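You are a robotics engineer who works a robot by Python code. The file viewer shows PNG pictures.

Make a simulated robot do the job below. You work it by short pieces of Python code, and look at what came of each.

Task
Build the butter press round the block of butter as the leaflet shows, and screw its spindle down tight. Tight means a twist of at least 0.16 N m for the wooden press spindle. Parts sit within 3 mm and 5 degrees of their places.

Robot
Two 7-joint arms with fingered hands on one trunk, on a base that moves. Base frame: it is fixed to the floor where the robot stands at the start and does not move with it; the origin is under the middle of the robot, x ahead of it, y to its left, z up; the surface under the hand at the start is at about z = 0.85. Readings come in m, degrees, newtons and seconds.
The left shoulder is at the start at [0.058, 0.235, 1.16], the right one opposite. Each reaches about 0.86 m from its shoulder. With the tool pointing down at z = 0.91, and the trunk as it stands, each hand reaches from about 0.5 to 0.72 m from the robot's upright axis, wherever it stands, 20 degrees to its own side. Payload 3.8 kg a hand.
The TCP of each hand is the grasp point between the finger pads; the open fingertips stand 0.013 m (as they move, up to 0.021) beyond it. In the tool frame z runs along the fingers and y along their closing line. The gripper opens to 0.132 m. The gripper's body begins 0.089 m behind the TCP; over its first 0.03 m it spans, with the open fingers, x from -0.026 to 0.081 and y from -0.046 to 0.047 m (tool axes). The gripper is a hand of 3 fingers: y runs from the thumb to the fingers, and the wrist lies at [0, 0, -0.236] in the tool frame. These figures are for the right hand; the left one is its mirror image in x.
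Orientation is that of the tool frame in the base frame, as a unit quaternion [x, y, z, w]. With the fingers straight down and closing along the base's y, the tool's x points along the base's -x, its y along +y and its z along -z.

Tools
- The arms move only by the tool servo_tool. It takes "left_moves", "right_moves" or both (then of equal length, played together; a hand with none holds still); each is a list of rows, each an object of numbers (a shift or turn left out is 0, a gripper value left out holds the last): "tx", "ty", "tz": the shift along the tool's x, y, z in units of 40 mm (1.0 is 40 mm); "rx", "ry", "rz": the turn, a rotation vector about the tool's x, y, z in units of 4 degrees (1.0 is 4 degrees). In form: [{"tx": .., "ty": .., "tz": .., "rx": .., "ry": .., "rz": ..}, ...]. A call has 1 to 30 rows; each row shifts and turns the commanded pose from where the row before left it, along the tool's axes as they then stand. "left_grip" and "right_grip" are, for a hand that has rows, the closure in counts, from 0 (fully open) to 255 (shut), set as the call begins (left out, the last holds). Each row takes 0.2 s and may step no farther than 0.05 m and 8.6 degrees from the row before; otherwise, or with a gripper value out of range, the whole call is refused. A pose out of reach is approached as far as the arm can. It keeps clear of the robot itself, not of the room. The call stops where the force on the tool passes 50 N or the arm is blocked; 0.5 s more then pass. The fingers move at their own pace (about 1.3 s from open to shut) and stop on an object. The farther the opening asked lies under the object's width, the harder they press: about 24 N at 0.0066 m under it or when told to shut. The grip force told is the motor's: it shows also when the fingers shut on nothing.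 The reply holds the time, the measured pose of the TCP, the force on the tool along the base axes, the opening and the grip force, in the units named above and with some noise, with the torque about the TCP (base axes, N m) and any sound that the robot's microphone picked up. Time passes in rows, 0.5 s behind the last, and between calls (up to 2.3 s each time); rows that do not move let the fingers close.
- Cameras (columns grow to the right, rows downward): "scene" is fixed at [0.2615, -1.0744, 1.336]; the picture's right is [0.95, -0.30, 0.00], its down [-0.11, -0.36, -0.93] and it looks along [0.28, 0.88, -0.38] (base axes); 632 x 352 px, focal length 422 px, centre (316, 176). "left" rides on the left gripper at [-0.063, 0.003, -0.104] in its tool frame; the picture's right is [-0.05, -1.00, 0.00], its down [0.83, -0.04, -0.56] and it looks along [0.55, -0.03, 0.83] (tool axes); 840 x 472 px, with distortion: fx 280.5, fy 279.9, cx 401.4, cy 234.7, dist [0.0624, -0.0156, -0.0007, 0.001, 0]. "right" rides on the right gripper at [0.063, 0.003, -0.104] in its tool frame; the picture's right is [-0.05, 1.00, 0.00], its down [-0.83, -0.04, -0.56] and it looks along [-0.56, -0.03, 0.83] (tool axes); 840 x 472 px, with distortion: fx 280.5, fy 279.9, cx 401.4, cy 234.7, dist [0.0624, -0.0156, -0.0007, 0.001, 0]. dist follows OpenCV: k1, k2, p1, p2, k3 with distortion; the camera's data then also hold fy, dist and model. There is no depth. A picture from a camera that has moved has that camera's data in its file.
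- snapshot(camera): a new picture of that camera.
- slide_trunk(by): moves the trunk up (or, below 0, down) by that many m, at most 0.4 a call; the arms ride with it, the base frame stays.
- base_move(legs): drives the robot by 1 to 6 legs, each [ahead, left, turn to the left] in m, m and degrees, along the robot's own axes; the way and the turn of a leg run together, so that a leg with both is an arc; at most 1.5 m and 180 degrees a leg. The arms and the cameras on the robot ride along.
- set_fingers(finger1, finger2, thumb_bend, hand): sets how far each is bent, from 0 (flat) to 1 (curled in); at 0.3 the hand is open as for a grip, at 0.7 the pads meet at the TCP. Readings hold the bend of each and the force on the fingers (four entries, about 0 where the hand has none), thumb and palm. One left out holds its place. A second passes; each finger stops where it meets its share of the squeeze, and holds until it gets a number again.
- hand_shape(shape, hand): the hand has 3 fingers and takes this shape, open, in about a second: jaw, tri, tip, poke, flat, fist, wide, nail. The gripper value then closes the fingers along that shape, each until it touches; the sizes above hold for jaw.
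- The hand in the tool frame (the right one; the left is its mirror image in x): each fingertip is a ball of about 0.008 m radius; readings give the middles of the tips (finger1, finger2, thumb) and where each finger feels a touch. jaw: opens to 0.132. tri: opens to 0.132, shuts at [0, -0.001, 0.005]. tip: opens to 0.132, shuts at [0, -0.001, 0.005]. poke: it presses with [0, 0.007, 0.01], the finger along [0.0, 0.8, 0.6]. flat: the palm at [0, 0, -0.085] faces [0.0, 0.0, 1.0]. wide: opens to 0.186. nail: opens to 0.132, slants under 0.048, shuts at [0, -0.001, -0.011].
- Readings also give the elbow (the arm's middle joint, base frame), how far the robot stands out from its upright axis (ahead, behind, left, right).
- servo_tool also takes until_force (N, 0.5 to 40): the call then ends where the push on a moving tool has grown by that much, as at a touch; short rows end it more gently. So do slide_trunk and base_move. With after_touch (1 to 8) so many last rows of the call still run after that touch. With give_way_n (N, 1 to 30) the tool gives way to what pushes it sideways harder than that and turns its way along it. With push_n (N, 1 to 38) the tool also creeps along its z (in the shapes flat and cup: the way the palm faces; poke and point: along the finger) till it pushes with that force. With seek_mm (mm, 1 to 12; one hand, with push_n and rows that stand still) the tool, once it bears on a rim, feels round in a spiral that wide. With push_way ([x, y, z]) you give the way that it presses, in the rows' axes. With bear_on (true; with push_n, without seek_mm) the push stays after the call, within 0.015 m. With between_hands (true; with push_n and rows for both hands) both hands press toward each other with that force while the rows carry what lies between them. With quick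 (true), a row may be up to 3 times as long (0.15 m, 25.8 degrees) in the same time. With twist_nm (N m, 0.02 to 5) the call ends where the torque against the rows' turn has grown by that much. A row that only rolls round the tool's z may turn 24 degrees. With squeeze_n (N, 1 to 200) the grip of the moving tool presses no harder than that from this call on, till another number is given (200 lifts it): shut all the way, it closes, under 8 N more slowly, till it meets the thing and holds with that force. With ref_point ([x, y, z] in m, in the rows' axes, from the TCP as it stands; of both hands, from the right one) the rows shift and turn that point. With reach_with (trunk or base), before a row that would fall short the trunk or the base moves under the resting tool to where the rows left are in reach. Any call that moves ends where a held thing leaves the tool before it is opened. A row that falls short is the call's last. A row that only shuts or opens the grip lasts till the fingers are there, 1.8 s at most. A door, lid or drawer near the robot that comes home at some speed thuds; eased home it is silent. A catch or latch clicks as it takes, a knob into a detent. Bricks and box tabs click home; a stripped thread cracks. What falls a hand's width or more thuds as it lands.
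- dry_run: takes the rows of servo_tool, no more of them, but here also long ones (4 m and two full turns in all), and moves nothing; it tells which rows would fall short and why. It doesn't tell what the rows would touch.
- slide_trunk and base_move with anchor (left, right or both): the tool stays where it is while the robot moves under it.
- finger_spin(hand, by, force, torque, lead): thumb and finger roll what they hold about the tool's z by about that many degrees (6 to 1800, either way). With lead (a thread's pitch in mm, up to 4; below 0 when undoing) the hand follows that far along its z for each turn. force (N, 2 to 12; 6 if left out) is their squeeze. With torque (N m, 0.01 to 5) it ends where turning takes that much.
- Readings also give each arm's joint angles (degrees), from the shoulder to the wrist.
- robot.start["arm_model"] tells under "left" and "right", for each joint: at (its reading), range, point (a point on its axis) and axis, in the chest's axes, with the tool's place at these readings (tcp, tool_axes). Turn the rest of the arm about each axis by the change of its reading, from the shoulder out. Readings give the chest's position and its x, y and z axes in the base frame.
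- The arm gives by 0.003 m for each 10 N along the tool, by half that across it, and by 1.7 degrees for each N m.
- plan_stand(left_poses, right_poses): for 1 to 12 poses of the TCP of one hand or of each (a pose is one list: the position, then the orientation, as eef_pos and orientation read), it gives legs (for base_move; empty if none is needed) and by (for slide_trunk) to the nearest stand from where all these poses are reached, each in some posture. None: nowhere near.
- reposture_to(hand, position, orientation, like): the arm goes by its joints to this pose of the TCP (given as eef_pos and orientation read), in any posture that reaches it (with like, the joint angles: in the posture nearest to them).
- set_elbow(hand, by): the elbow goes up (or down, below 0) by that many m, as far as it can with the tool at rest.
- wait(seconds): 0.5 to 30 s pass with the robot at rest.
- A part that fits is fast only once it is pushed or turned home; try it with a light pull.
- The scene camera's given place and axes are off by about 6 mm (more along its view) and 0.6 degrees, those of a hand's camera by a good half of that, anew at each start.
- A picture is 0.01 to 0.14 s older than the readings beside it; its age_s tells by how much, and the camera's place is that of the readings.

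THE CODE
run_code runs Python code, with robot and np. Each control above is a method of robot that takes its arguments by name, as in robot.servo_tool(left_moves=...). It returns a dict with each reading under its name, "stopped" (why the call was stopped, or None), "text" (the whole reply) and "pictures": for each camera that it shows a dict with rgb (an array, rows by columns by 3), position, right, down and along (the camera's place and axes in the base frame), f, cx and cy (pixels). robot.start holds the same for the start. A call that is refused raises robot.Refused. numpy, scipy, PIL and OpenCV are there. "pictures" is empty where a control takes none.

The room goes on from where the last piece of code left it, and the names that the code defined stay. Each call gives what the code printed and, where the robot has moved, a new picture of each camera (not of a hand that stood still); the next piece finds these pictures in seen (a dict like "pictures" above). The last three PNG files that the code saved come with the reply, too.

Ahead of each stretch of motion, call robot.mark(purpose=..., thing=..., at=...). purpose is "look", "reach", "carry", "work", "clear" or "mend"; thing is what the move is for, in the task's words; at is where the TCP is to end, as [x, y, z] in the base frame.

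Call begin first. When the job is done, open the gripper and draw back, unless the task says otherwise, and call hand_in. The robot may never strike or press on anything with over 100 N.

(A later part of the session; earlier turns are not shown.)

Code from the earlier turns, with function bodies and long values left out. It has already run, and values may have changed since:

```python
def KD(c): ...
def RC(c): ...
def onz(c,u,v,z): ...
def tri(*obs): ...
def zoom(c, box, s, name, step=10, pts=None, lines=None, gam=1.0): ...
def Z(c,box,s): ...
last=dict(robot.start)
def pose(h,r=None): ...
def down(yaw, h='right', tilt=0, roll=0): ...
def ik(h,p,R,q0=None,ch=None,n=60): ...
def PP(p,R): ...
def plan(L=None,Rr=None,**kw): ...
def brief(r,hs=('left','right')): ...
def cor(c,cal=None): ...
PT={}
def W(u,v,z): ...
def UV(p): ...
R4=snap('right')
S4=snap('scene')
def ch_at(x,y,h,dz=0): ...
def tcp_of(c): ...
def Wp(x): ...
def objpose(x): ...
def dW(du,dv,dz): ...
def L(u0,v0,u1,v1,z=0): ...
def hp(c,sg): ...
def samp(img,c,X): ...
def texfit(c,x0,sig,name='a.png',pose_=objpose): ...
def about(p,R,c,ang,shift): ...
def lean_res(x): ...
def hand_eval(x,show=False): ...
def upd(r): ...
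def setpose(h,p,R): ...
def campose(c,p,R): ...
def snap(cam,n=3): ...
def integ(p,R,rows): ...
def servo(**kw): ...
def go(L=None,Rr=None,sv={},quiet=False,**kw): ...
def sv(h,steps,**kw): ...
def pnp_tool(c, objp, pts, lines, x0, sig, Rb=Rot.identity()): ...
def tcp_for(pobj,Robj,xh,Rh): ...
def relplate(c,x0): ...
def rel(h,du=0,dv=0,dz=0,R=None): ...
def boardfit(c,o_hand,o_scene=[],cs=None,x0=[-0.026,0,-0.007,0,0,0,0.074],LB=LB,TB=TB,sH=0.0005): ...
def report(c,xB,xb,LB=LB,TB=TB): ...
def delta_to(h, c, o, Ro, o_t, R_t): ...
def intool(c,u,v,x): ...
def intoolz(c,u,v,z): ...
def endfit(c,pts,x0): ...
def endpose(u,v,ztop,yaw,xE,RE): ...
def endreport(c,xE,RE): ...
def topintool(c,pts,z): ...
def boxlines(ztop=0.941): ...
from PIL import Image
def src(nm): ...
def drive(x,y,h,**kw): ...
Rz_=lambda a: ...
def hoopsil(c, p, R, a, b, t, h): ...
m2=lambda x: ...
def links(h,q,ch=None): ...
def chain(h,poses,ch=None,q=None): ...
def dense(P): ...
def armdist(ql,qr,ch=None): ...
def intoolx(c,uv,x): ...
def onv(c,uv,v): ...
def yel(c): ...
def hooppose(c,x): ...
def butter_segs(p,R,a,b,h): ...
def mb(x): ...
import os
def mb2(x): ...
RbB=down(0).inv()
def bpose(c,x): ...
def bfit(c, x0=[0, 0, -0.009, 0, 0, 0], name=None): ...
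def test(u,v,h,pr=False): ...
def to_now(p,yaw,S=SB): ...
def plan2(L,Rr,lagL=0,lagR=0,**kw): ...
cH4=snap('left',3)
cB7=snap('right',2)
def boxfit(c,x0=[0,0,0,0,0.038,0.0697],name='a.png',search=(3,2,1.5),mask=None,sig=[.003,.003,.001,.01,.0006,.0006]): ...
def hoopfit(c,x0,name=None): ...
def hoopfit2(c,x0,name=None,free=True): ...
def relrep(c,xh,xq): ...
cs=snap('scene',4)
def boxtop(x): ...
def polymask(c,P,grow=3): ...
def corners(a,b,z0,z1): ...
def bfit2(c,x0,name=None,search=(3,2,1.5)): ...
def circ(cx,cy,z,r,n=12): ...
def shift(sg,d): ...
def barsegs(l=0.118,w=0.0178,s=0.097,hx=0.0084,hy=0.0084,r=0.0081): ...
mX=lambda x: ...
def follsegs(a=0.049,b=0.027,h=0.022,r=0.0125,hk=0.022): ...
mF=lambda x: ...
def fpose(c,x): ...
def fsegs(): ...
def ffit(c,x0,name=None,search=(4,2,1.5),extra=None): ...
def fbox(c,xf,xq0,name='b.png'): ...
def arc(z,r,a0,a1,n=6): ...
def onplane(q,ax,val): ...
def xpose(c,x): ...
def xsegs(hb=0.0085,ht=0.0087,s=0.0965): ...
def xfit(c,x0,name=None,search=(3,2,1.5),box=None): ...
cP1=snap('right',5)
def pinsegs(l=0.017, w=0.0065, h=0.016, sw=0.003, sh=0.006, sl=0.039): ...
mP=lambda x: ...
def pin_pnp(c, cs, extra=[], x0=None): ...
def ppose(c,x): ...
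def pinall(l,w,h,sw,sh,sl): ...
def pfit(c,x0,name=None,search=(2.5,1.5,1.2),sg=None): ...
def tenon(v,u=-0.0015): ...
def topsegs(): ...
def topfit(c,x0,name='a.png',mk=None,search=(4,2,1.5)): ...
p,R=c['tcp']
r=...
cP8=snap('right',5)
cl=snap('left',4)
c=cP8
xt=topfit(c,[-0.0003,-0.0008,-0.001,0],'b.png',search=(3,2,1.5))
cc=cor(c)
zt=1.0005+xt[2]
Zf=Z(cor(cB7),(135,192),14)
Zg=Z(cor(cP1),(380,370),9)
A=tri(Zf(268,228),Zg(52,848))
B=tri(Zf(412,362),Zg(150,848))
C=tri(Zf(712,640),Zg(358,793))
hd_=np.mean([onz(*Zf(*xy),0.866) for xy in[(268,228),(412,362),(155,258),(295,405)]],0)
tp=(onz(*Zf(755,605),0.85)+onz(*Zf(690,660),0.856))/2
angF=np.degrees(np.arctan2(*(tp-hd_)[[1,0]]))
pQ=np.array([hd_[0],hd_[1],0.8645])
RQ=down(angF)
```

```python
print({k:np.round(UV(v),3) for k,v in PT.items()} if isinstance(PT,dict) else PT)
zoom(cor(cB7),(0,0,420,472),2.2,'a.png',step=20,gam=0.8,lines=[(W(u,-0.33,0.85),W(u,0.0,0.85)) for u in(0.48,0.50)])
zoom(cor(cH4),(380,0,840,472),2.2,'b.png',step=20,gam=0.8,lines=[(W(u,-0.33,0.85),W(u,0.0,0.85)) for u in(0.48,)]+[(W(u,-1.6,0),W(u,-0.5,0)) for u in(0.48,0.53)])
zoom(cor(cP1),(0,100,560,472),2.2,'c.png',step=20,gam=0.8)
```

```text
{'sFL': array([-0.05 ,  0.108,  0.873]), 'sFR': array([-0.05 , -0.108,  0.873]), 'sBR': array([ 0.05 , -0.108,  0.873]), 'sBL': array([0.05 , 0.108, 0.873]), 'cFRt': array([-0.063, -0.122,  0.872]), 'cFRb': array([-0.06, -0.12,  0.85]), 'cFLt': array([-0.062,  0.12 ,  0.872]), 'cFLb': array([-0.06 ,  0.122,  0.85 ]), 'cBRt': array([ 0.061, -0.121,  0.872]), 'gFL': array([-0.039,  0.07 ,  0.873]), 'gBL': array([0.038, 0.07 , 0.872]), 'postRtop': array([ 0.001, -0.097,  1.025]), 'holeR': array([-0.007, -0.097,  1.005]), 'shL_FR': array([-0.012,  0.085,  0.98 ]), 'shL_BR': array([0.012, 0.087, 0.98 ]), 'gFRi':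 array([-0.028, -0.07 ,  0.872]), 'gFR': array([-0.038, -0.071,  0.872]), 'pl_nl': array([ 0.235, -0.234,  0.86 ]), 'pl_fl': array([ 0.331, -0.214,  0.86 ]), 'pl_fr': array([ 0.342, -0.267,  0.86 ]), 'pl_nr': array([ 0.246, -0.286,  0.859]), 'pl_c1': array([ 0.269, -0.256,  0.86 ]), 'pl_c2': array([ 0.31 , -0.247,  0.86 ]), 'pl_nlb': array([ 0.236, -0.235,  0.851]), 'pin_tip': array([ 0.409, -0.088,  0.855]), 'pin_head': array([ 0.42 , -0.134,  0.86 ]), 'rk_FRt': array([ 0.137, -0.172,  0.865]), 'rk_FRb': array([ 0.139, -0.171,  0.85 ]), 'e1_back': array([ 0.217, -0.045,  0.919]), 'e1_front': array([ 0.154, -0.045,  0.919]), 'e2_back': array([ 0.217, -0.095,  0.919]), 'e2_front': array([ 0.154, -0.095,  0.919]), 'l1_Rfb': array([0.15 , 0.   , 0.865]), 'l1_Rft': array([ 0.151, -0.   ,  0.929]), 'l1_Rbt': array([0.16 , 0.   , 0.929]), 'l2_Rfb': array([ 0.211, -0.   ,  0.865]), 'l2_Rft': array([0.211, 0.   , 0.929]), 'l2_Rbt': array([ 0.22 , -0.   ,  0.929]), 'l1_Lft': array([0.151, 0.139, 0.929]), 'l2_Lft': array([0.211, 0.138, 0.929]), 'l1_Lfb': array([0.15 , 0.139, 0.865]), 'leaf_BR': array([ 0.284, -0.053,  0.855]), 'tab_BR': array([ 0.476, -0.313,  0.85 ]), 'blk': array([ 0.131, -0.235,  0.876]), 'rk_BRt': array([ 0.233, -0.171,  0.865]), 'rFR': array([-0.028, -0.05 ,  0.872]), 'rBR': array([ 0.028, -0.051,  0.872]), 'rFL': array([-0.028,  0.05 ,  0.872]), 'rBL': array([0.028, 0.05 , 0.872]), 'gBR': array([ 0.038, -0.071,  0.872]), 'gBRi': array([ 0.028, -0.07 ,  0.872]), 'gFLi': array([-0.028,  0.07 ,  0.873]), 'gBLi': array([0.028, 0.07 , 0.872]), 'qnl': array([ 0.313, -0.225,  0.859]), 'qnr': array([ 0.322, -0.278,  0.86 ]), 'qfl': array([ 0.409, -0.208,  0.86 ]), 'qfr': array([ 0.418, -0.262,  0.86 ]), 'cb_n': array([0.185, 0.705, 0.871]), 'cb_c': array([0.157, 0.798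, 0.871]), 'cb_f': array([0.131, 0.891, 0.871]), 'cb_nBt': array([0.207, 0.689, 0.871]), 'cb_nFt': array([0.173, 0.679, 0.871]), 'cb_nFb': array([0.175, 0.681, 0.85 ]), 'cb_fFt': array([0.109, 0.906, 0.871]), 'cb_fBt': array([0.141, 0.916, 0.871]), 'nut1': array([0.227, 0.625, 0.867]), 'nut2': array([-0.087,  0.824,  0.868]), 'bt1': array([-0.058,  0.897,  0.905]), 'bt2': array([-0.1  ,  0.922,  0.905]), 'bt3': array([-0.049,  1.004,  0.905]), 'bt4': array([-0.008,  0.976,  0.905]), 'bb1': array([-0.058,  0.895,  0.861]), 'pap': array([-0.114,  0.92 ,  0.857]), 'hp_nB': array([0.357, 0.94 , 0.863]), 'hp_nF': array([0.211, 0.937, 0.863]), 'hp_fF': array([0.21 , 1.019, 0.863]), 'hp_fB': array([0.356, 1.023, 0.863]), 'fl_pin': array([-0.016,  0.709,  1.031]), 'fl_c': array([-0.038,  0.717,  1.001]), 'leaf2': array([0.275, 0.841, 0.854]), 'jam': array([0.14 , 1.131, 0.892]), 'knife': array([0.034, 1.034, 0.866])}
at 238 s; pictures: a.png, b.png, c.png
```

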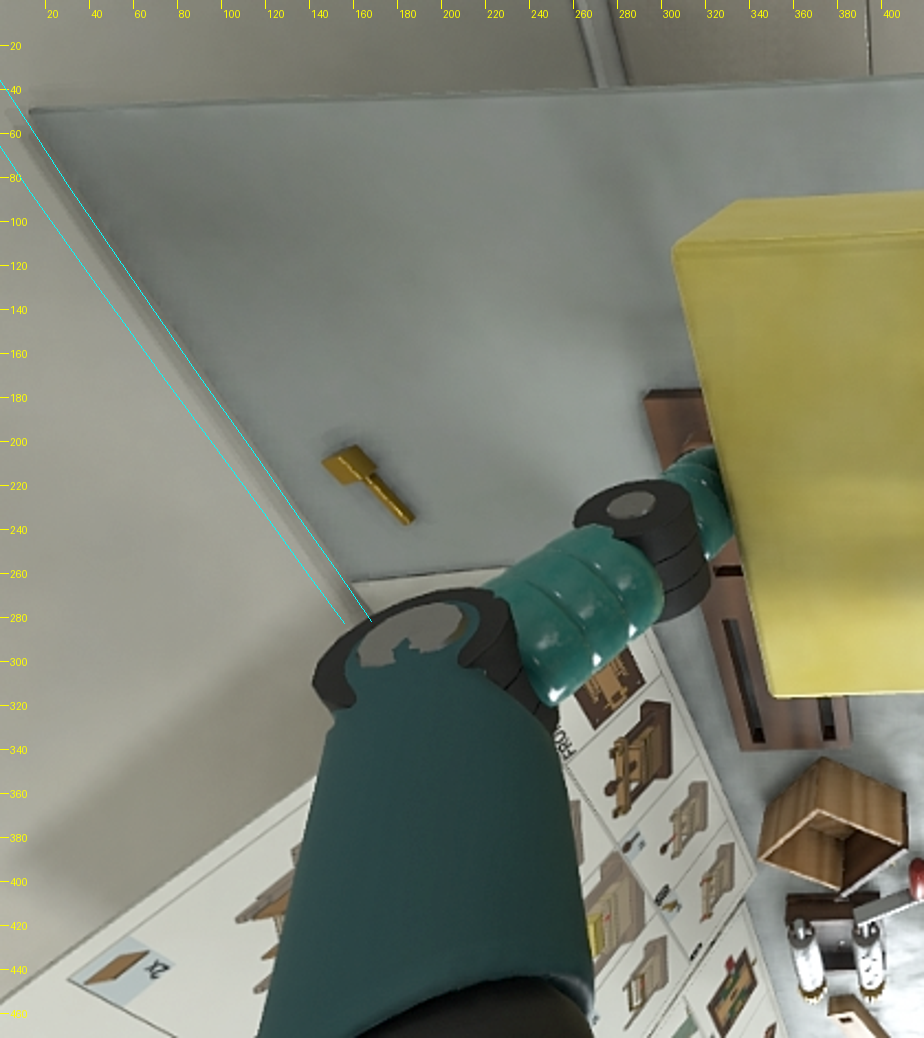

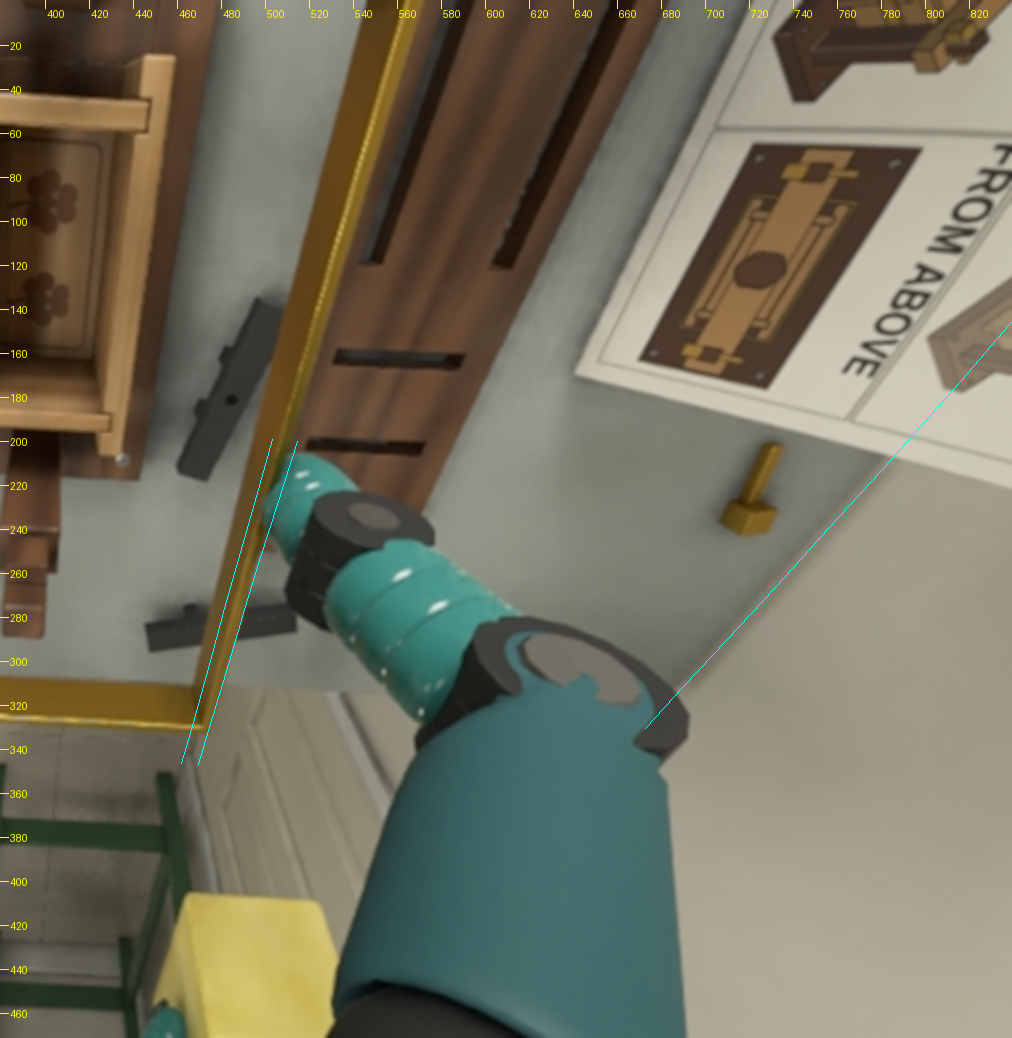

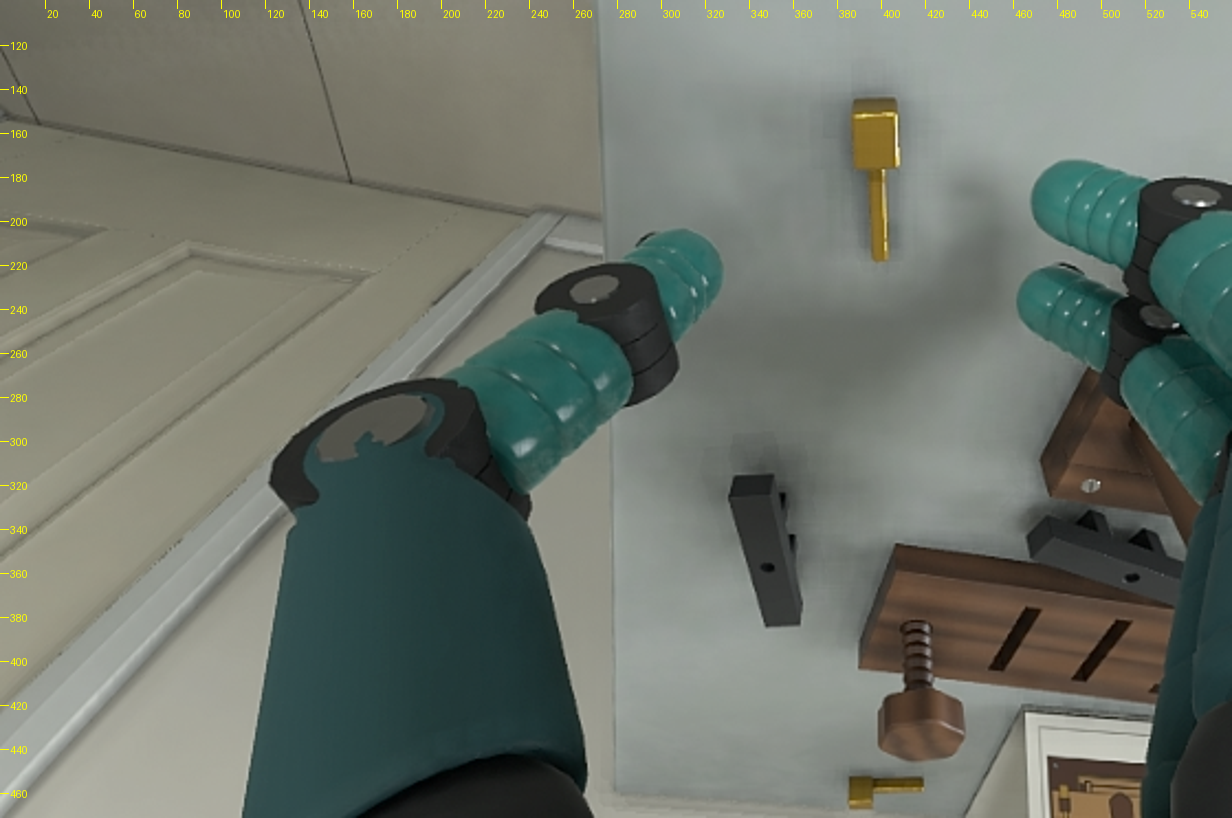

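```python
Za=Z(cor(cB7),(0,0),2.2); Zc=Z(cor(cP1),(0,100),2.2); Zb=Z(cor(cH4),(380,0),2.2)
print('skirting foot',[UV(onz(*Za(*xy),0)) for xy in[(607,0),(628,85)]],[UV(onz(*Zc(*xy),0)) for xy in[(565,213),(600,219)]])
print('door foot',[UV(onz(*Zc(*xy),0)) for xy in[(40,123),(352,183)]])
print('skirting top',tri(Za(592,85),Zc(600,255)))
# leaflet right edge: intersect the two sight planes
def ray(q):
    cc,u,v=q; a=np.array(cc['position']); b=onz(cc,u,v,a[2]-0.1); d=b-a; return a,d/np.linalg.norm(d)
def planeof(q1,q2):
    a,d1=ray(q1); _,d2=ray(q2); n=np.cross(d1,d2); return a,n/np.linalg.norm(n)
a1,n1=planeof(Zb(577,375),Zb(1010,487))
for q in[Za(330,775),Za(0,1003),Za(150,897)]:
    a,d=ray(q); t=((a1-a)@n1)/(d@n1); print('leaflet edge',UV(a+t*d))
print(UV(onz(*Zb(577,375),0.852)),UV(onz(*Za(352,583),0.85)))
cs=snap('scene',3); 
zoom(cor(cs),(380,70,500,230),6,'a.png',step=10)
p,R=pose('left'); print(UV(p))
cl=snap('left',3)
```

```text
skirting foot [array([ 0.4859, -0.4363,  0.    ]), array([ 0.4847, -0.3378,  0.    ])] [array([ 0.483 , -0.6984,  0.    ]), array([ 0.4817, -0.6375,  0.    ])]
door foot [array([ 0.5005, -1.499 ,  0.    ]), array([ 0.5036, -1.0478,  0.    ])]
skirting top (array([ 0.7772, -0.6164,  0.5815]), [array([ 32.8, -40.8]), array([23.5, 36.2])])
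Traceback (most recent call last):
  File "code180", line 10, in <module>
    a1,n1=planeof(Zb(577,375),Zb(1010,487))
          ~~~~~~~^^^^^^^^^^^^^^^^^^^^^^^^^^
  File "code180", line 9, in planeof
    a,d1=ray(q1); _,d2=ray(q2); n=np.cross(d1,d2); return a,n/np.linalg.norm(n)
         ~~~^^^^
  File "code180", line 7, in ray
    cc,u,v=q; a=np.array(cc['position']); b=onz(cc,u,v,a[2]-0.1); d=b-a; return a,d/np.linalg.norm(d)
                                            ~~~^^^^^^^^^^^^^^^^^
  File "code3", line 21, in onz
    o,d=ray(c,u,v); return o+d*(z-o[2])/d[2]
        ~~~^^^^^^^
TypeError: ray() takes 1 positional argument but 3 were given
at 238 s; pictures: none, as the robot has not moved
```

```python
import linecache
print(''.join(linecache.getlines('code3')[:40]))
```

```text
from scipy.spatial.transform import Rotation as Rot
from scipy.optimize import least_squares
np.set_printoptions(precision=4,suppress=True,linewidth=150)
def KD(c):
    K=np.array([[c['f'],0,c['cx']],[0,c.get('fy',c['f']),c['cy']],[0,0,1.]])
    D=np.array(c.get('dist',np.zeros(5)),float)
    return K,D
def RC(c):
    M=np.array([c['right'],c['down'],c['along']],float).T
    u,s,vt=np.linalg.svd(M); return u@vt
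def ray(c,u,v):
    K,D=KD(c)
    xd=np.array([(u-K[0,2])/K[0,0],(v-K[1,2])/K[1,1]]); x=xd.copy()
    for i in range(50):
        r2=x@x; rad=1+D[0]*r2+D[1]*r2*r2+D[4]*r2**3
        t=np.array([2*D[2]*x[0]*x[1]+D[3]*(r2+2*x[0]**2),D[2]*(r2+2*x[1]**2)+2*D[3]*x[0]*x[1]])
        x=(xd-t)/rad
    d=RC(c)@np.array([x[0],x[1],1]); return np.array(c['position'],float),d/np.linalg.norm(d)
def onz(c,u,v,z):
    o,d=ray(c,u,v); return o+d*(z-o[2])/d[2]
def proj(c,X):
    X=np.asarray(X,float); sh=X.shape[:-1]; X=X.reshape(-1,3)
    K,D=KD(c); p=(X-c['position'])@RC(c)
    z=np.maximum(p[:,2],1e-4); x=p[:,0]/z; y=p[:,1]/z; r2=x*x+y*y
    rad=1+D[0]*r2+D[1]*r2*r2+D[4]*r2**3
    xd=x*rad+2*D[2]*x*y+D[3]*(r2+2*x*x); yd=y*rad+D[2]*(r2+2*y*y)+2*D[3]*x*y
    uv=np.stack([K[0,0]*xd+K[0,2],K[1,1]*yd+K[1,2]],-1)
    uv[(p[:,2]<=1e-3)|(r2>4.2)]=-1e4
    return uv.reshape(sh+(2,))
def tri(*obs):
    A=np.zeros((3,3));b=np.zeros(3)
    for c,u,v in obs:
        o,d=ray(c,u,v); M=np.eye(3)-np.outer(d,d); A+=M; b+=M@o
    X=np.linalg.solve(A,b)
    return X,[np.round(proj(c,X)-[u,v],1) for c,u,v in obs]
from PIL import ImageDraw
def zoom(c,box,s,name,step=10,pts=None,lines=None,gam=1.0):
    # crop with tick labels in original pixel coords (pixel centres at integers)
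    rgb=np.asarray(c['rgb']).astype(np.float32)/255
at 238 s; pictures: none, as the robot has not moved
```

```python
exec(''.join(linecache.getlines('code3')[10:18]))
def planeof(q1,q2):
    a,d1=ray(*q1); _,d2=ray(*q2); n=np.cross(d1,d2); return a,n/np.linalg.norm(n)
a1,n1=planeof(Zb(577,375),Zb(1010,487))
for q in[Za(330,775),Za(150,897),Za(0,1003)]:
    a,d=ray(*q); t=((a1-a)@n1)/(d@n1); print('leaflet edge',UV(a+t*d))
print(UV(onz(*Zb(577,375),0.852)),UV(onz(*Za(352,583),0.85)))
cs=snap('scene',3)
print('top corner',onplane((cor(cs),468,103),1,-0.053))
# my wrist as seen by the scene camera when the hand stood at the near pin / with the butter
p,R=pose('right')
cl=snap('left',3)
print([k for k in('S4','S9','S22','S25','S27','S30') if k in globals()])
Image.fromarray(np.asarray(cs['rgb'])).crop((160,0,400,240)).resize((960,960),Image.LANCZOS).save('a.png')
zoom(cor(S4),(300,0,560,240),4,'b.png',step=20,gam=0.8)
print(R4['tcp'][0] if 'tcp' in R4 else tcp_of(R4)[0])
```

```text
Traceback (most recent call last):
  File "code182", line 1, in <module>
    exec(''.join(linecache.getlines('code3')[10:18]))
    ~~~~^^^^^^^^^^^^^^^^^^^^^^^^^^^^^^^^^^^^^^^^^^^^^
  File "<string>", line 1
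    u,s,vt=np.linalg.svd(M); return u@vt
IndentationError: unexpected indent
at 238 s; pictures: none, as the robot has not moved
```

```python
def ray(c,u,v):
    K,D=KD(c)
    xd=np.array([(u-K[0,2])/K[0,0],(v-K[1,2])/K[1,1]]); x=xd.copy()
    for i in range(50):
        r2=x@x; rad=1+D[0]*r2+D[1]*r2*r2+D[4]*r2**3
        t=np.array([2*D[2]*x[0]*x[1]+D[3]*(r2+2*x[0]**2),D[2]*(r2+2*x[1]**2)+2*D[3]*x[0]*x[1]])
        x=(xd-t)/rad
    d=RC(c)@np.array([x[0],x[1],1]); return np.array(c['position'],float),d/np.linalg.norm(d)
def planeof(q1,q2):
    a,d1=ray(*q1); _,d2=ray(*q2); n=np.cross(d1,d2); return a,n/np.linalg.norm(n)
a1,n1=planeof(Zb(577,375),Zb(1010,487))
for q in[Za(330,775),Za(150,897),Za(0,1003)]:
    a,d=ray(*q); t=((a1-a)@n1)/(d@n1); print('leaflet edge',UV(a+t*d))
print(UV(onz(*Zb(577,375),0.852)),UV(onz(*Za(352,583),0.85)))
cs=snap('scene',3)
print('top corner',onplane((cor(cs),468,103),1,-0.053))
print(UV(tcp_of(R4)[0]),(tcp_of(R4)[1]*RbB).as_euler('ZYX',degrees=True))
p4,R4_=tcp_of(R4)
ax=[(p4+R4_.apply([0,0,-0.30]),p4)]
zoom(cor(S4),(380,0,600,260),4,'b.png',step=20,gam=0.8,lines=ax,pts=[p4+R4_.apply([0,0,-0.236])+dW(k,0,0) for k in(-0.05,0,0.05)])
print(os.listdir('pics')[:5],len(os.listdir('pics')))
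```

```text
leaflet edge [ 0.3679 -0.0437  1.0093]
leaflet edge [ 0.4027 -0.0419  1.0618]
leaflet edge [ 0.4257 -0.0404  1.0983]
[ 0.2849 -0.0533  0.852 ] [ 0.4753 -0.037   0.85  ]
top corner [ 0.4194 -0.053   1.1174]
[ 0.3088 -0.2467  0.8913] [23.5298  0.0957  0.1812]
['294_right.json', '147_right.json', '813_left.json', '222_right.json', '136_right.png'] 1766
at 238 s; pictures: b.png
```

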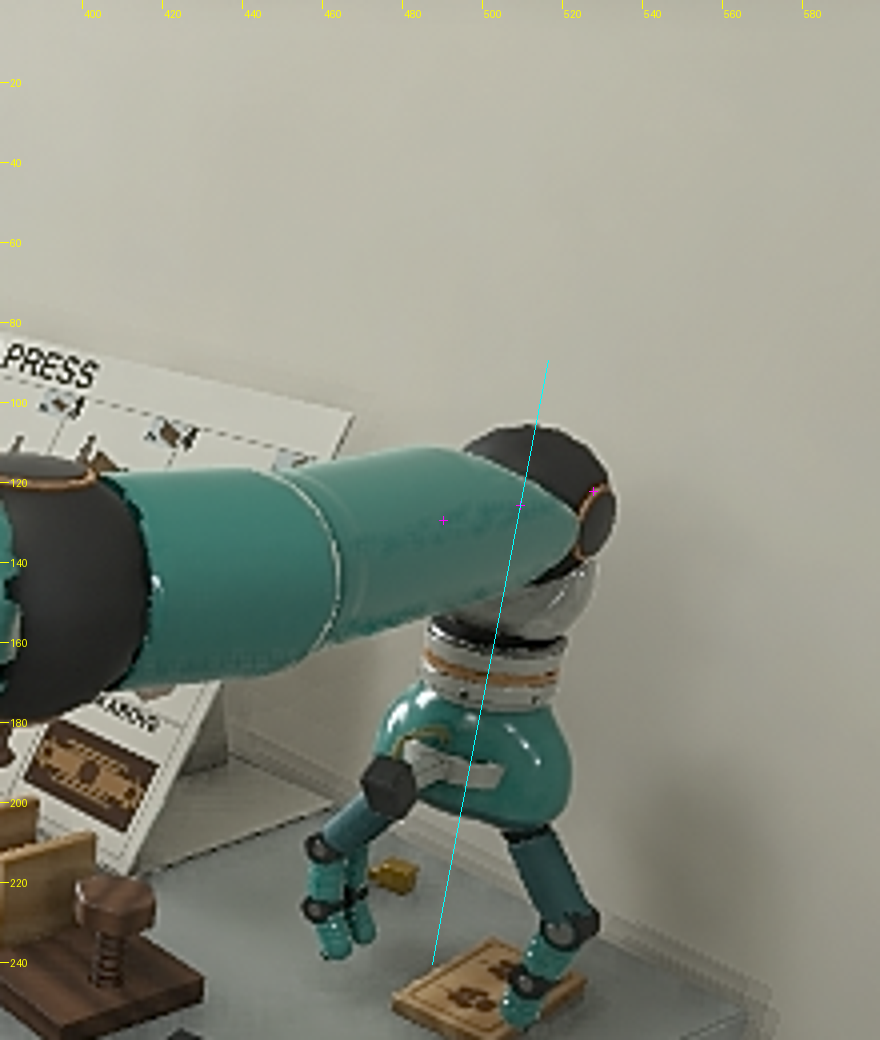

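```python
robot.mark(purpose='clear',thing='first brass pin',at=[float(x) for x in pose('right')[0]+[0,0,0.07]])
r=sv('right',[dW(0,0,0)]*2,grip=194)
if r['right_opening']>0.026:
    r=go(Rr=[rel('right',0,0,0.07)],vmax=0.025)
cP9=snap('right',4); c=cP9
zoom(cor(c),(330,100,480,260),6,'a.png',step=10,gam=0.6)
SF=(0.0993,-0.2711,40.0)
for u,v,h in[(-0.358,0.405,5.5),(-0.37,0.36,0),(-0.37,0.34,-4),(-0.38,0.37,8),(-0.365,0.38,3)]:
    x,y,_=W(u,v,0); ch=ch_at(x,y,h); print(u,v,h,np.round([x,y],4))
    for nm,p,R,q0 in[('pin hover',W(-0.066,0.095,1.018),down(11.6),[94,97,-58,137,-70,90,148]),('pin in',W(-0.017,0.095,1.015),down(11.6),[94,97,-58,137,-70,90,148]),('spin',W(0.185,-0.151,0.912),down(30),[80,70,-65,46,-87,83,90]),('spin up',W(0.185,-0.151,1.0),down(30),[80,70,-65,46,-87,83,90]),('screw',W(0,0,1.04),down(30),[94,97,-58,127,-70,90,120])]:
        print('   ',nm,*ik('right',p,R,q0,ch))
```

```text
t 238.9 stopped: None | base [0.0642, -0.1645, 5.5] trunk [-0.444, 0.038]
  right [0.461, -0.3991, 1.0171] yaw/tilt/roll [11.7  1.  -0.1] F [0.1, -0.2, 0.3] M [-0.03, -0.03, 0.02] open 0.0309 grip 0.2 q [93.6, 89.7, -59.2, 127.8, -73.8, 92.3, 145.4]
  > right joints allow a turn about the tool's z of: [20.0, -320.0]
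   UV [-0.0173 -0.0982  1.0158] tips [[0.0122, 0.0233, 0.0051], [-0.0115, 0.0254, 0.0048], [-0.0001, -0.0242, 0.0042]] ff [0.1, 0.0, 0.0, 0.0, 0.1, 0.0]
t 240.4 stopped: None | base [0.0642, -0.1645, 5.5] trunk [-0.444, 0.038]
  right [0.4612, -0.3998, 1.0843] yaw/tilt/roll [11.7  1.  -0.1] F [-0.7, 0.1, -0.2] M [0.02, 0.02, -0.02] open 0.0303 grip 0.1 q [100.6, 89.0, -54.6, 122.3, -66.2, 101.5, 144.8]
  > right joints allow a turn about the tool's z of: [30.0, -320.0]
  snap right UV [-0.0167 -0.0989  1.0847] xyz [ 0.4609 -0.3999  1.0847] ytr [11.73  1.01 -0.12] cam-read [-0.  -1.3 -0.3] cmd-read [-0.7  0.3  1. ]
-0.358 0.405 5.5 [0.0253 0.025 ]
    pin hover [ 94.   96.6 -58.4 136.4 -69.3  90.4 147.6] 0.0001
    pin in [ 95.   89.5 -61.2 127.  -73.1  92.3 145. ] 0.0001
    spin [ 88.5  64.7 -67.6  42.2 -88.3  88.6  62.2] 0.0001
    spin up [ 99.   65.9 -71.   38.7 -87.2  96.8  60.5] 0.0
    screw [ 93.1  98.8 -61.4 115.  -71.8  94.8 106. ] 0.0
-0.37 0.36 0 [ 0.0226 -0.0215]
    pin hover [101.1  78.  -62.5 131.1 -72.2  92.9 155.7] 0.0
    pin in [101.1  72.4 -64.3 121.  -75.5  94.3 150.9] 0.0001
    spin [ 94.5  51.3 -69.2  35.6 -90.6  89.3  64.3] 0.0
    spin up [103.9  52.  -72.3  31.5 -88.5  96.9  62.2] 0.0002
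    screw [ 98.6  82.6 -62.2 111.6 -74.5  97.6 113.6] 0.0
-0.37 0.34 -4 [ 0.0266 -0.041 ]
    pin hover [104.5  69.  -64.7 127.8 -73.3  93.1 157.7] 0.0
    pin in [103.9  63.7 -65.7 117.4 -76.5  94.7 152.2] 0.0
    spin [ 97.9  42.1 -70.2  28.5 -91.4  89.4  62.9] 0.0001
    spin up [107.2  41.6 -73.4  22.2 -88.9  96.8  59.6] 0.0001
    screw [102.3  74.2 -64.5 109.2 -75.3  97.8 115.8] 0.0
-0.38 0.37 8 [ 0.0108 -0.0137]
    pin hover [ 97.3  91.4 -60.8 135.5 -70.   91.  154.6] 0.0
    pin in [ 97.2  85.3 -62.7 125.7 -73.6  92.7 150.6] 0.0
    spin [ 88.   65.8 -67.4  46.4 -88.1  88.4  67.8] 0.0
    spin up [ 98.4  67.3 -70.3  43.5 -86.9  96.8  66.3] 0.0001
    screw [ 94.8  96.  -61.9 115.7 -72.   95.2 112.1] 0.0001
-0.365 0.38 3 [ 0.0234 -0.0009]
    pin hover [ 98.   86.8 -60.6 134.1 -70.8  92.  152.9] 0.0001
    pin in [ 98.1  80.6 -62.5 124.3 -74.4  93.7 148.9] 0.0
    spin [ 91.4  58.9 -68.5  40.7 -89.4  88.9  64.4] 0.0001
    spin up [101.2  59.8 -71.3  37.  -87.9  97.   62.6] 0.0
    screw [ 96.3  90.7 -62.1 113.8 -73.1  96.2 110.6] 0.0
at 240 s; pictures: scene, right, a.png
```

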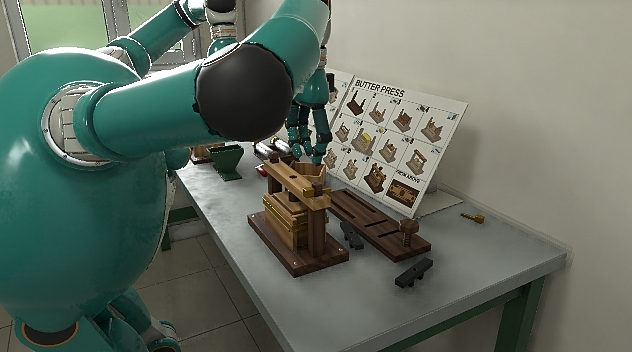

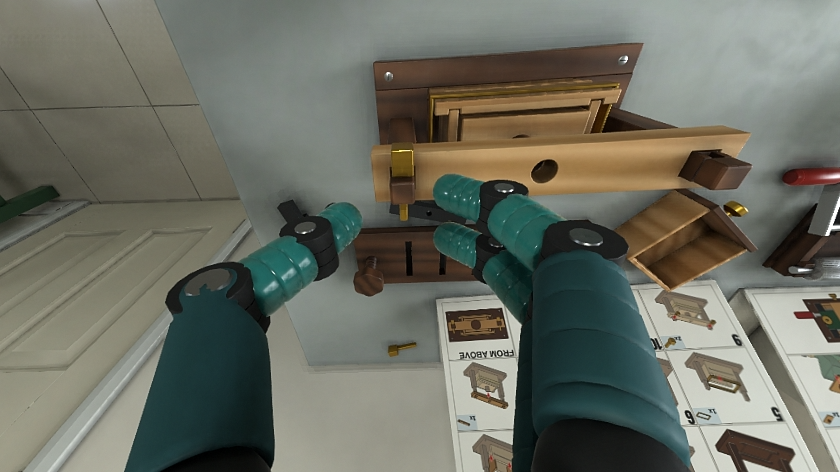

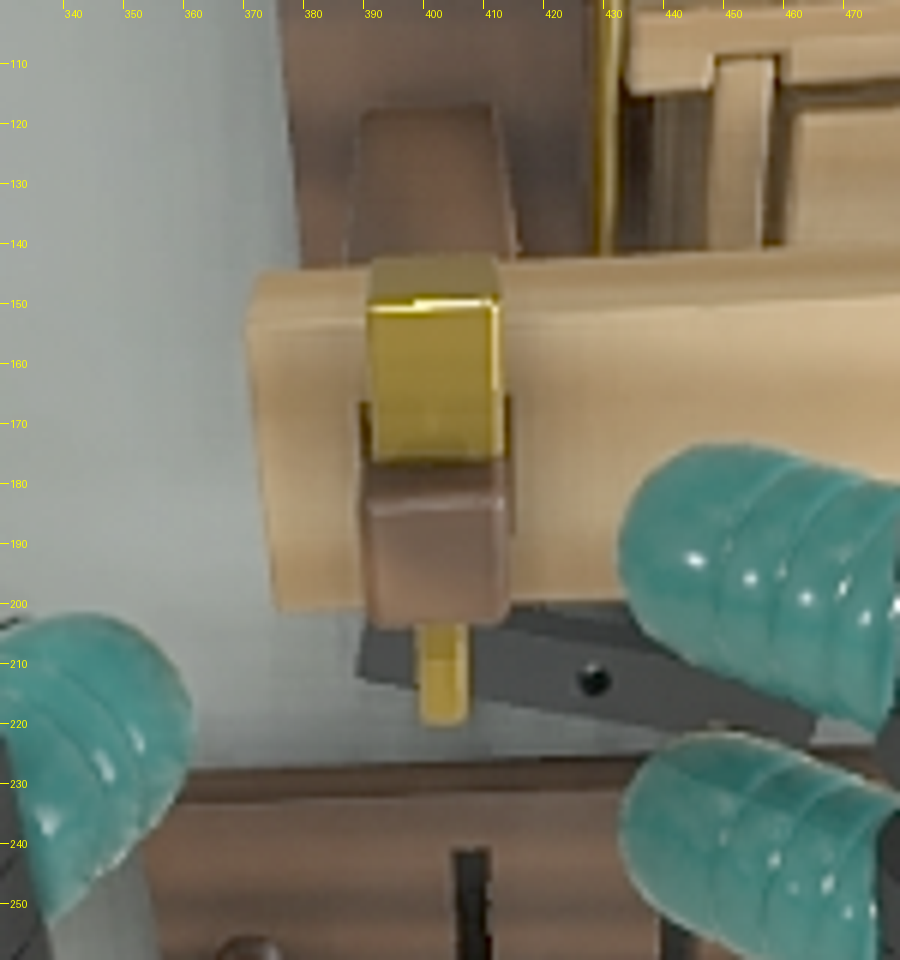

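```python
robot.mark(purpose='reach',thing='second brass pin',at=[float(x) for x in pQ])
r=drive(*SF)
RQ=down(angF)
Rw=[(W(0.28,-0.10,1.07),down(85)),(W(0.395,-0.135,1.01),down(110)),(W(0.415,-0.137,0.95),RQ)]
rows,d=plan(None,Rw,blend=1,vmax=0.036)
CR=chain('right',d['right'])
for (qr,e),(p,R) in zip(CR,d['right']): print(UV(p),qr,e,[np.round(UV(x),3) for x in links('right',qr)[1:3]])
print(robot.dry_run(**rows)['text'])
```

```text
t 242.7 stopped: None | base [0.0981, -0.2731, 39.2] trunk [-0.444, 0.038]
  left [0.2866, 0.0048, 1.0997] yaw/tilt/roll [-44.3  12.    0.1] F [0.3, -1.2, 0.7] M [0.03, 0.02, -0.02] open 0.0751 grip 0.0 q [121.0, 72.7, -67.0, 129.6, -58.8, 82.0, 93.1]
  right [0.557, -0.2457, 1.0842] yaw/tilt/roll [45.7  1.1 -0.1] F [-0.9, 0.3, -0.7] M [-0.02, -0.02, 0.03] open 0.0303 grip 0.1 q [100.7, 89.0, -54.6, 122.3, -66.2, 101.5, 144.8]
[0.419, 0.28, 0.502, 0.576] [0.1089, -0.2655, 1.1486]
[0.1204 0.0198 1.0841] [ 97.8  90.8 -52.6 121.  -66.8 102.1 138.6] 0.0 [array([ 0.069, -0.267,  1.243]), array([0.117, 0.018, 1.32 ])]
[ 0.1445 -0.0052  1.0834] [ 93.1  94.  -49.9 117.4 -68.2 102.8 125.6] 0.0 [array([ 0.057, -0.283,  1.24 ]), array([ 0.142, -0.007,  1.319])]
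[ 0.1717 -0.0309  1.0819] [ 89.6  96.4 -48.9 112.6 -69.9 103.  111.4] 0.0 [array([ 0.049, -0.294,  1.238]), array([ 0.17 , -0.032,  1.318])]
[ 0.1994 -0.0539  1.0797] [ 87.5  97.6 -49.1 107.  -71.8 103.1  97.7] 0.0 [array([ 0.044, -0.299,  1.237]), array([ 0.198, -0.055,  1.316])]
[ 0.2278 -0.0738  1.0767] [ 86.5  97.4 -50.  100.7 -74.  103.4  84.6] 0.0 [array([ 0.045, -0.299,  1.234]), array([ 0.227, -0.075,  1.313])]
[ 0.2568 -0.0901  1.0732] [ 86.5  95.8 -51.3  93.5 -76.5 104.   72. ] 0.0 [array([ 0.051, -0.294,  1.23 ]), array([ 0.256, -0.091,  1.31 ])]
[ 0.2868 -0.1024  1.0688] [ 87.4  93.  -52.9  85.5 -79.6 104.6  59.7] 0.0 [array([ 0.062, -0.283,  1.225]), array([ 0.287, -0.103,  1.305])]
[ 0.3209 -0.1139  1.0589] [ 88.   89.  -54.   75.7 -83.4 104.7  46.4] 0.0 [array([ 0.076, -0.267,  1.217]), array([ 0.321, -0.114,  1.295])]
[ 0.3554 -0.1245  1.0428] [ 88.3  83.9 -54.4  64.5 -87.9 104.1  32.5] 0.0001 [array([ 0.092, -0.245,  1.206]), array([ 0.355, -0.125,  1.279])]
[ 0.3839 -0.1324  1.0225] [ 88.4  78.5 -54.   53.5 -92.4 102.9  19. ] 0.0001 [array([ 0.106, -0.222,  1.194]), array([ 0.384, -0.132,  1.259])]
[ 0.4014 -0.1362  0.9986] [ 87.3  74.3 -52.6  45.8 -95.9 101.1   9.5] 0.0001 [array([ 0.115, -0.204,  1.181]), array([ 0.401, -0.136,  1.235])]
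[ 0.4118 -0.1373  0.9675] [ 84.8  70.9 -50.4  41.  -98.7  98.5   4.3] 0.0001 [array([ 0.12 , -0.192,  1.164]), array([ 0.412, -0.137,  1.203])]
[ 0.415 -0.137  0.95 ] [ 83.2  69.5 -49.3  39.5 -99.8  96.9   2.3] 0.0 [array([ 0.122, -0.188,  1.155]), array([ 0.415, -0.137,  1.186])]
every row is in reach
right fingertips at the last pose, as now bent (base frame): [[0.876, -0.371, 0.946], [0.865, -0.35, 0.946], [0.914, -0.34, 0.947]]
at 243 s; pictures: scene, right, left
```

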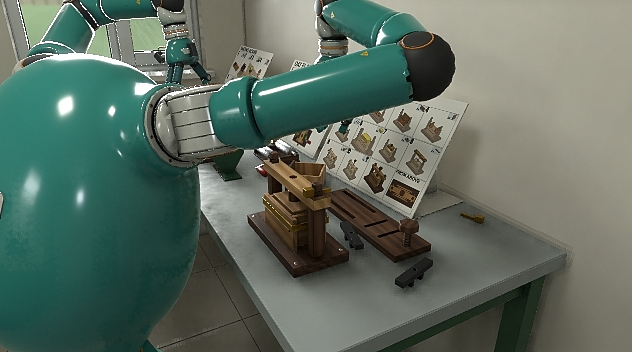

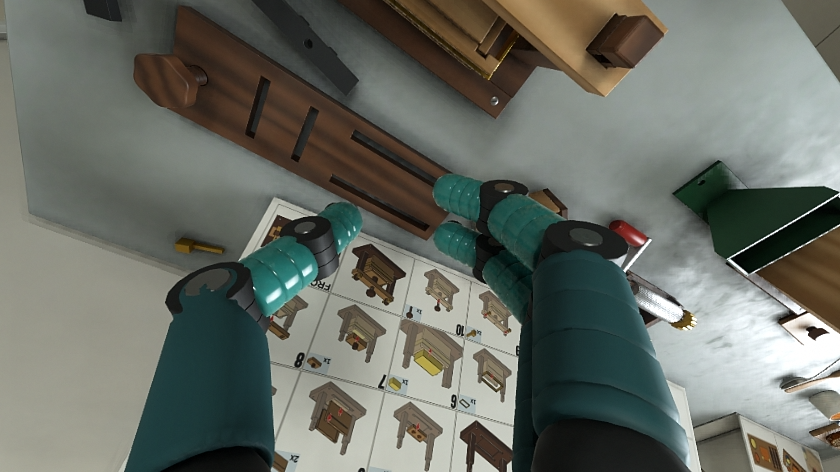

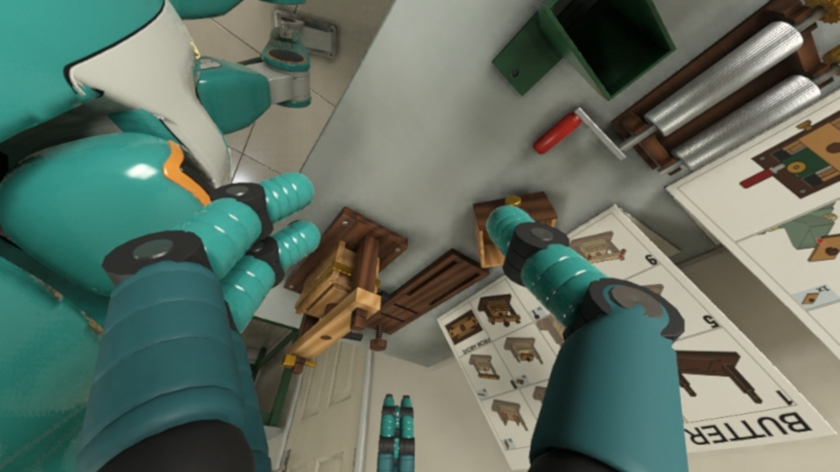

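```python
cSp0=snap('right',3)
r=servo(**rows); brief(r,['right']); print(UV(r['right_elbow']))
cQ1=snap('right',4); c=cQ1
zoom(cor(c),(360,120,440,230),9,'a.png',step=10,gam=0.7)
```

```text
snap right UV [0.1083 0.033  1.0841] xyz [ 0.5568 -0.2456  1.0841] ytr [45.67  1.04 -0.1 ] cam-read [-0.5  0.4 -0.2] cmd-read 
t 245.8 stopped: None | base [0.0981, -0.2732, 39.2] trunk [-0.444, 0.038]
  right [0.8916, -0.3504, 0.9517] yaw/tilt/roll [114.9  -0.2  -0.1] F [-0.3, 0.6, -0.3] M [0.02, -0.03, 0.03] open 0.0303 grip 0.2 q [87.4, 71.7, -61.9, 40.1, -90.7, 93.5, 2.8]
  > right joints allow a turn about the tool's z of: [170.0, -170.0]
[ 0.1204 -0.1905  1.1715]
  snap right UV [ 0.4148 -0.1368  0.951 ] xyz [ 0.8912 -0.3503  0.951 ] ytr [114.87  -0.17  -0.09] cam-read [-1.3  0.4 -1. ] cmd-read [-0.2 -0.1 -1.3]
at 246 s; pictures: scene, right, a.png
```

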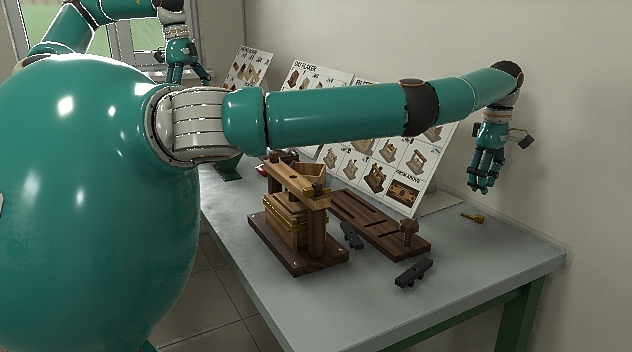

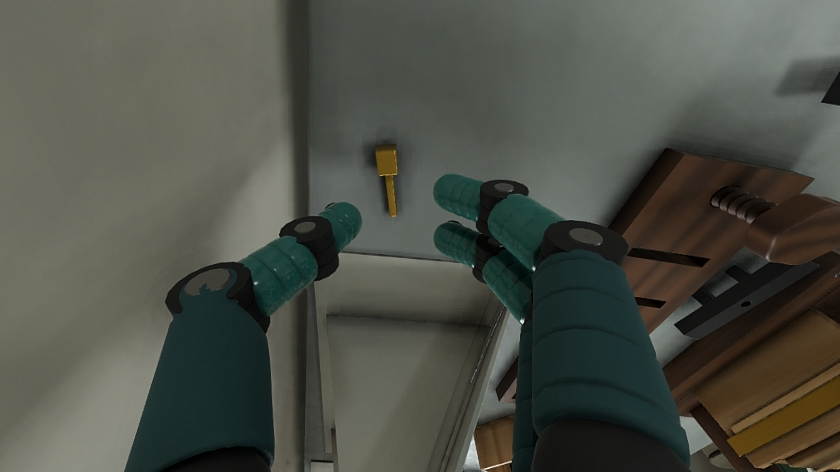

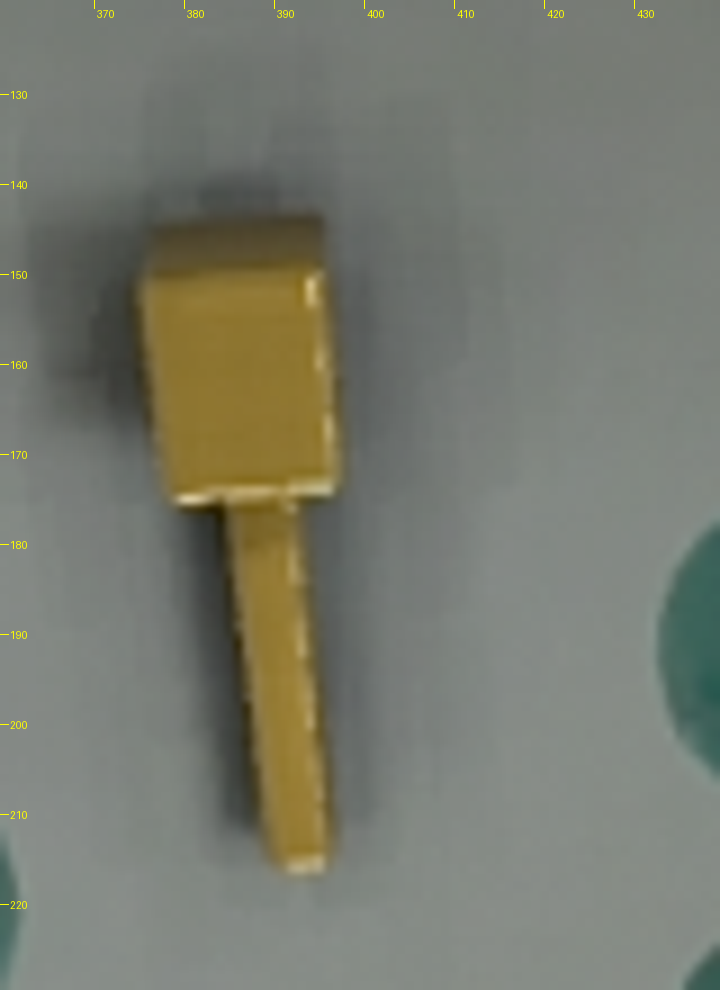

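```python
Zq=Z(cor(c),(360,120),9)
hc=np.mean([onz(*Zq(*xy),0.866) for xy in[(139,277),(324,265),(341,492),(168,506)]],0); tp=onz(*Zq(303,872),0.856)
ang=np.degrees(np.arctan2(*(tp-hc)[[1,0]])); print(hc,UV(hc),ang,np.linalg.norm((tp-hc)[:2]))
RQ=down(ang); pQ=np.array([hc[0],hc[1],0.8645])
r=go(Rr=[(pQ+[0,0,0.035],RQ),(pQ+[0,0,0.0045],RQ)],blend=1,vmax=0.022)
cQ2=snap('right',4); c=cQ2
zoom(cor(c),(320,150,480,320),6,'a.png',step=10,gam=0.7,pts=[c['tcp'][0]+c['tcp'][1].apply([0,0,z]) for z in(0.003,)])
```

```text
[ 0.8973 -0.3443  0.866 ] [ 0.422  -0.1322  0.866 ] 116.25537123851271 0.047828583929697126
t 247.1 stopped: None | base [0.0982, -0.2732, 39.2] trunk [-0.444, 0.038]
  right [0.8965, -0.3459, 0.8687] yaw/tilt/roll [116.4  -0.3  -0. ] F [0.5, -0.7, -0.3] M [0.01, 0.01, 0.01] open 0.0303 grip 0.0 q [81.3, 65.5, -62.3, 33.5, -90.3, 85.5, -1.6]
  > right joints allow a turn about the tool's z of: [170.0, -170.0]
  snap right UV [ 0.4213 -0.1331  0.869 ] xyz [ 0.8969 -0.3453  0.869 ] ytr [116.45  -0.24   0.01] cam-read [0.8 0.6 1.2] cmd-read [0.6 1.1 0.2]
at 247 s; pictures: scene, right, a.png
```

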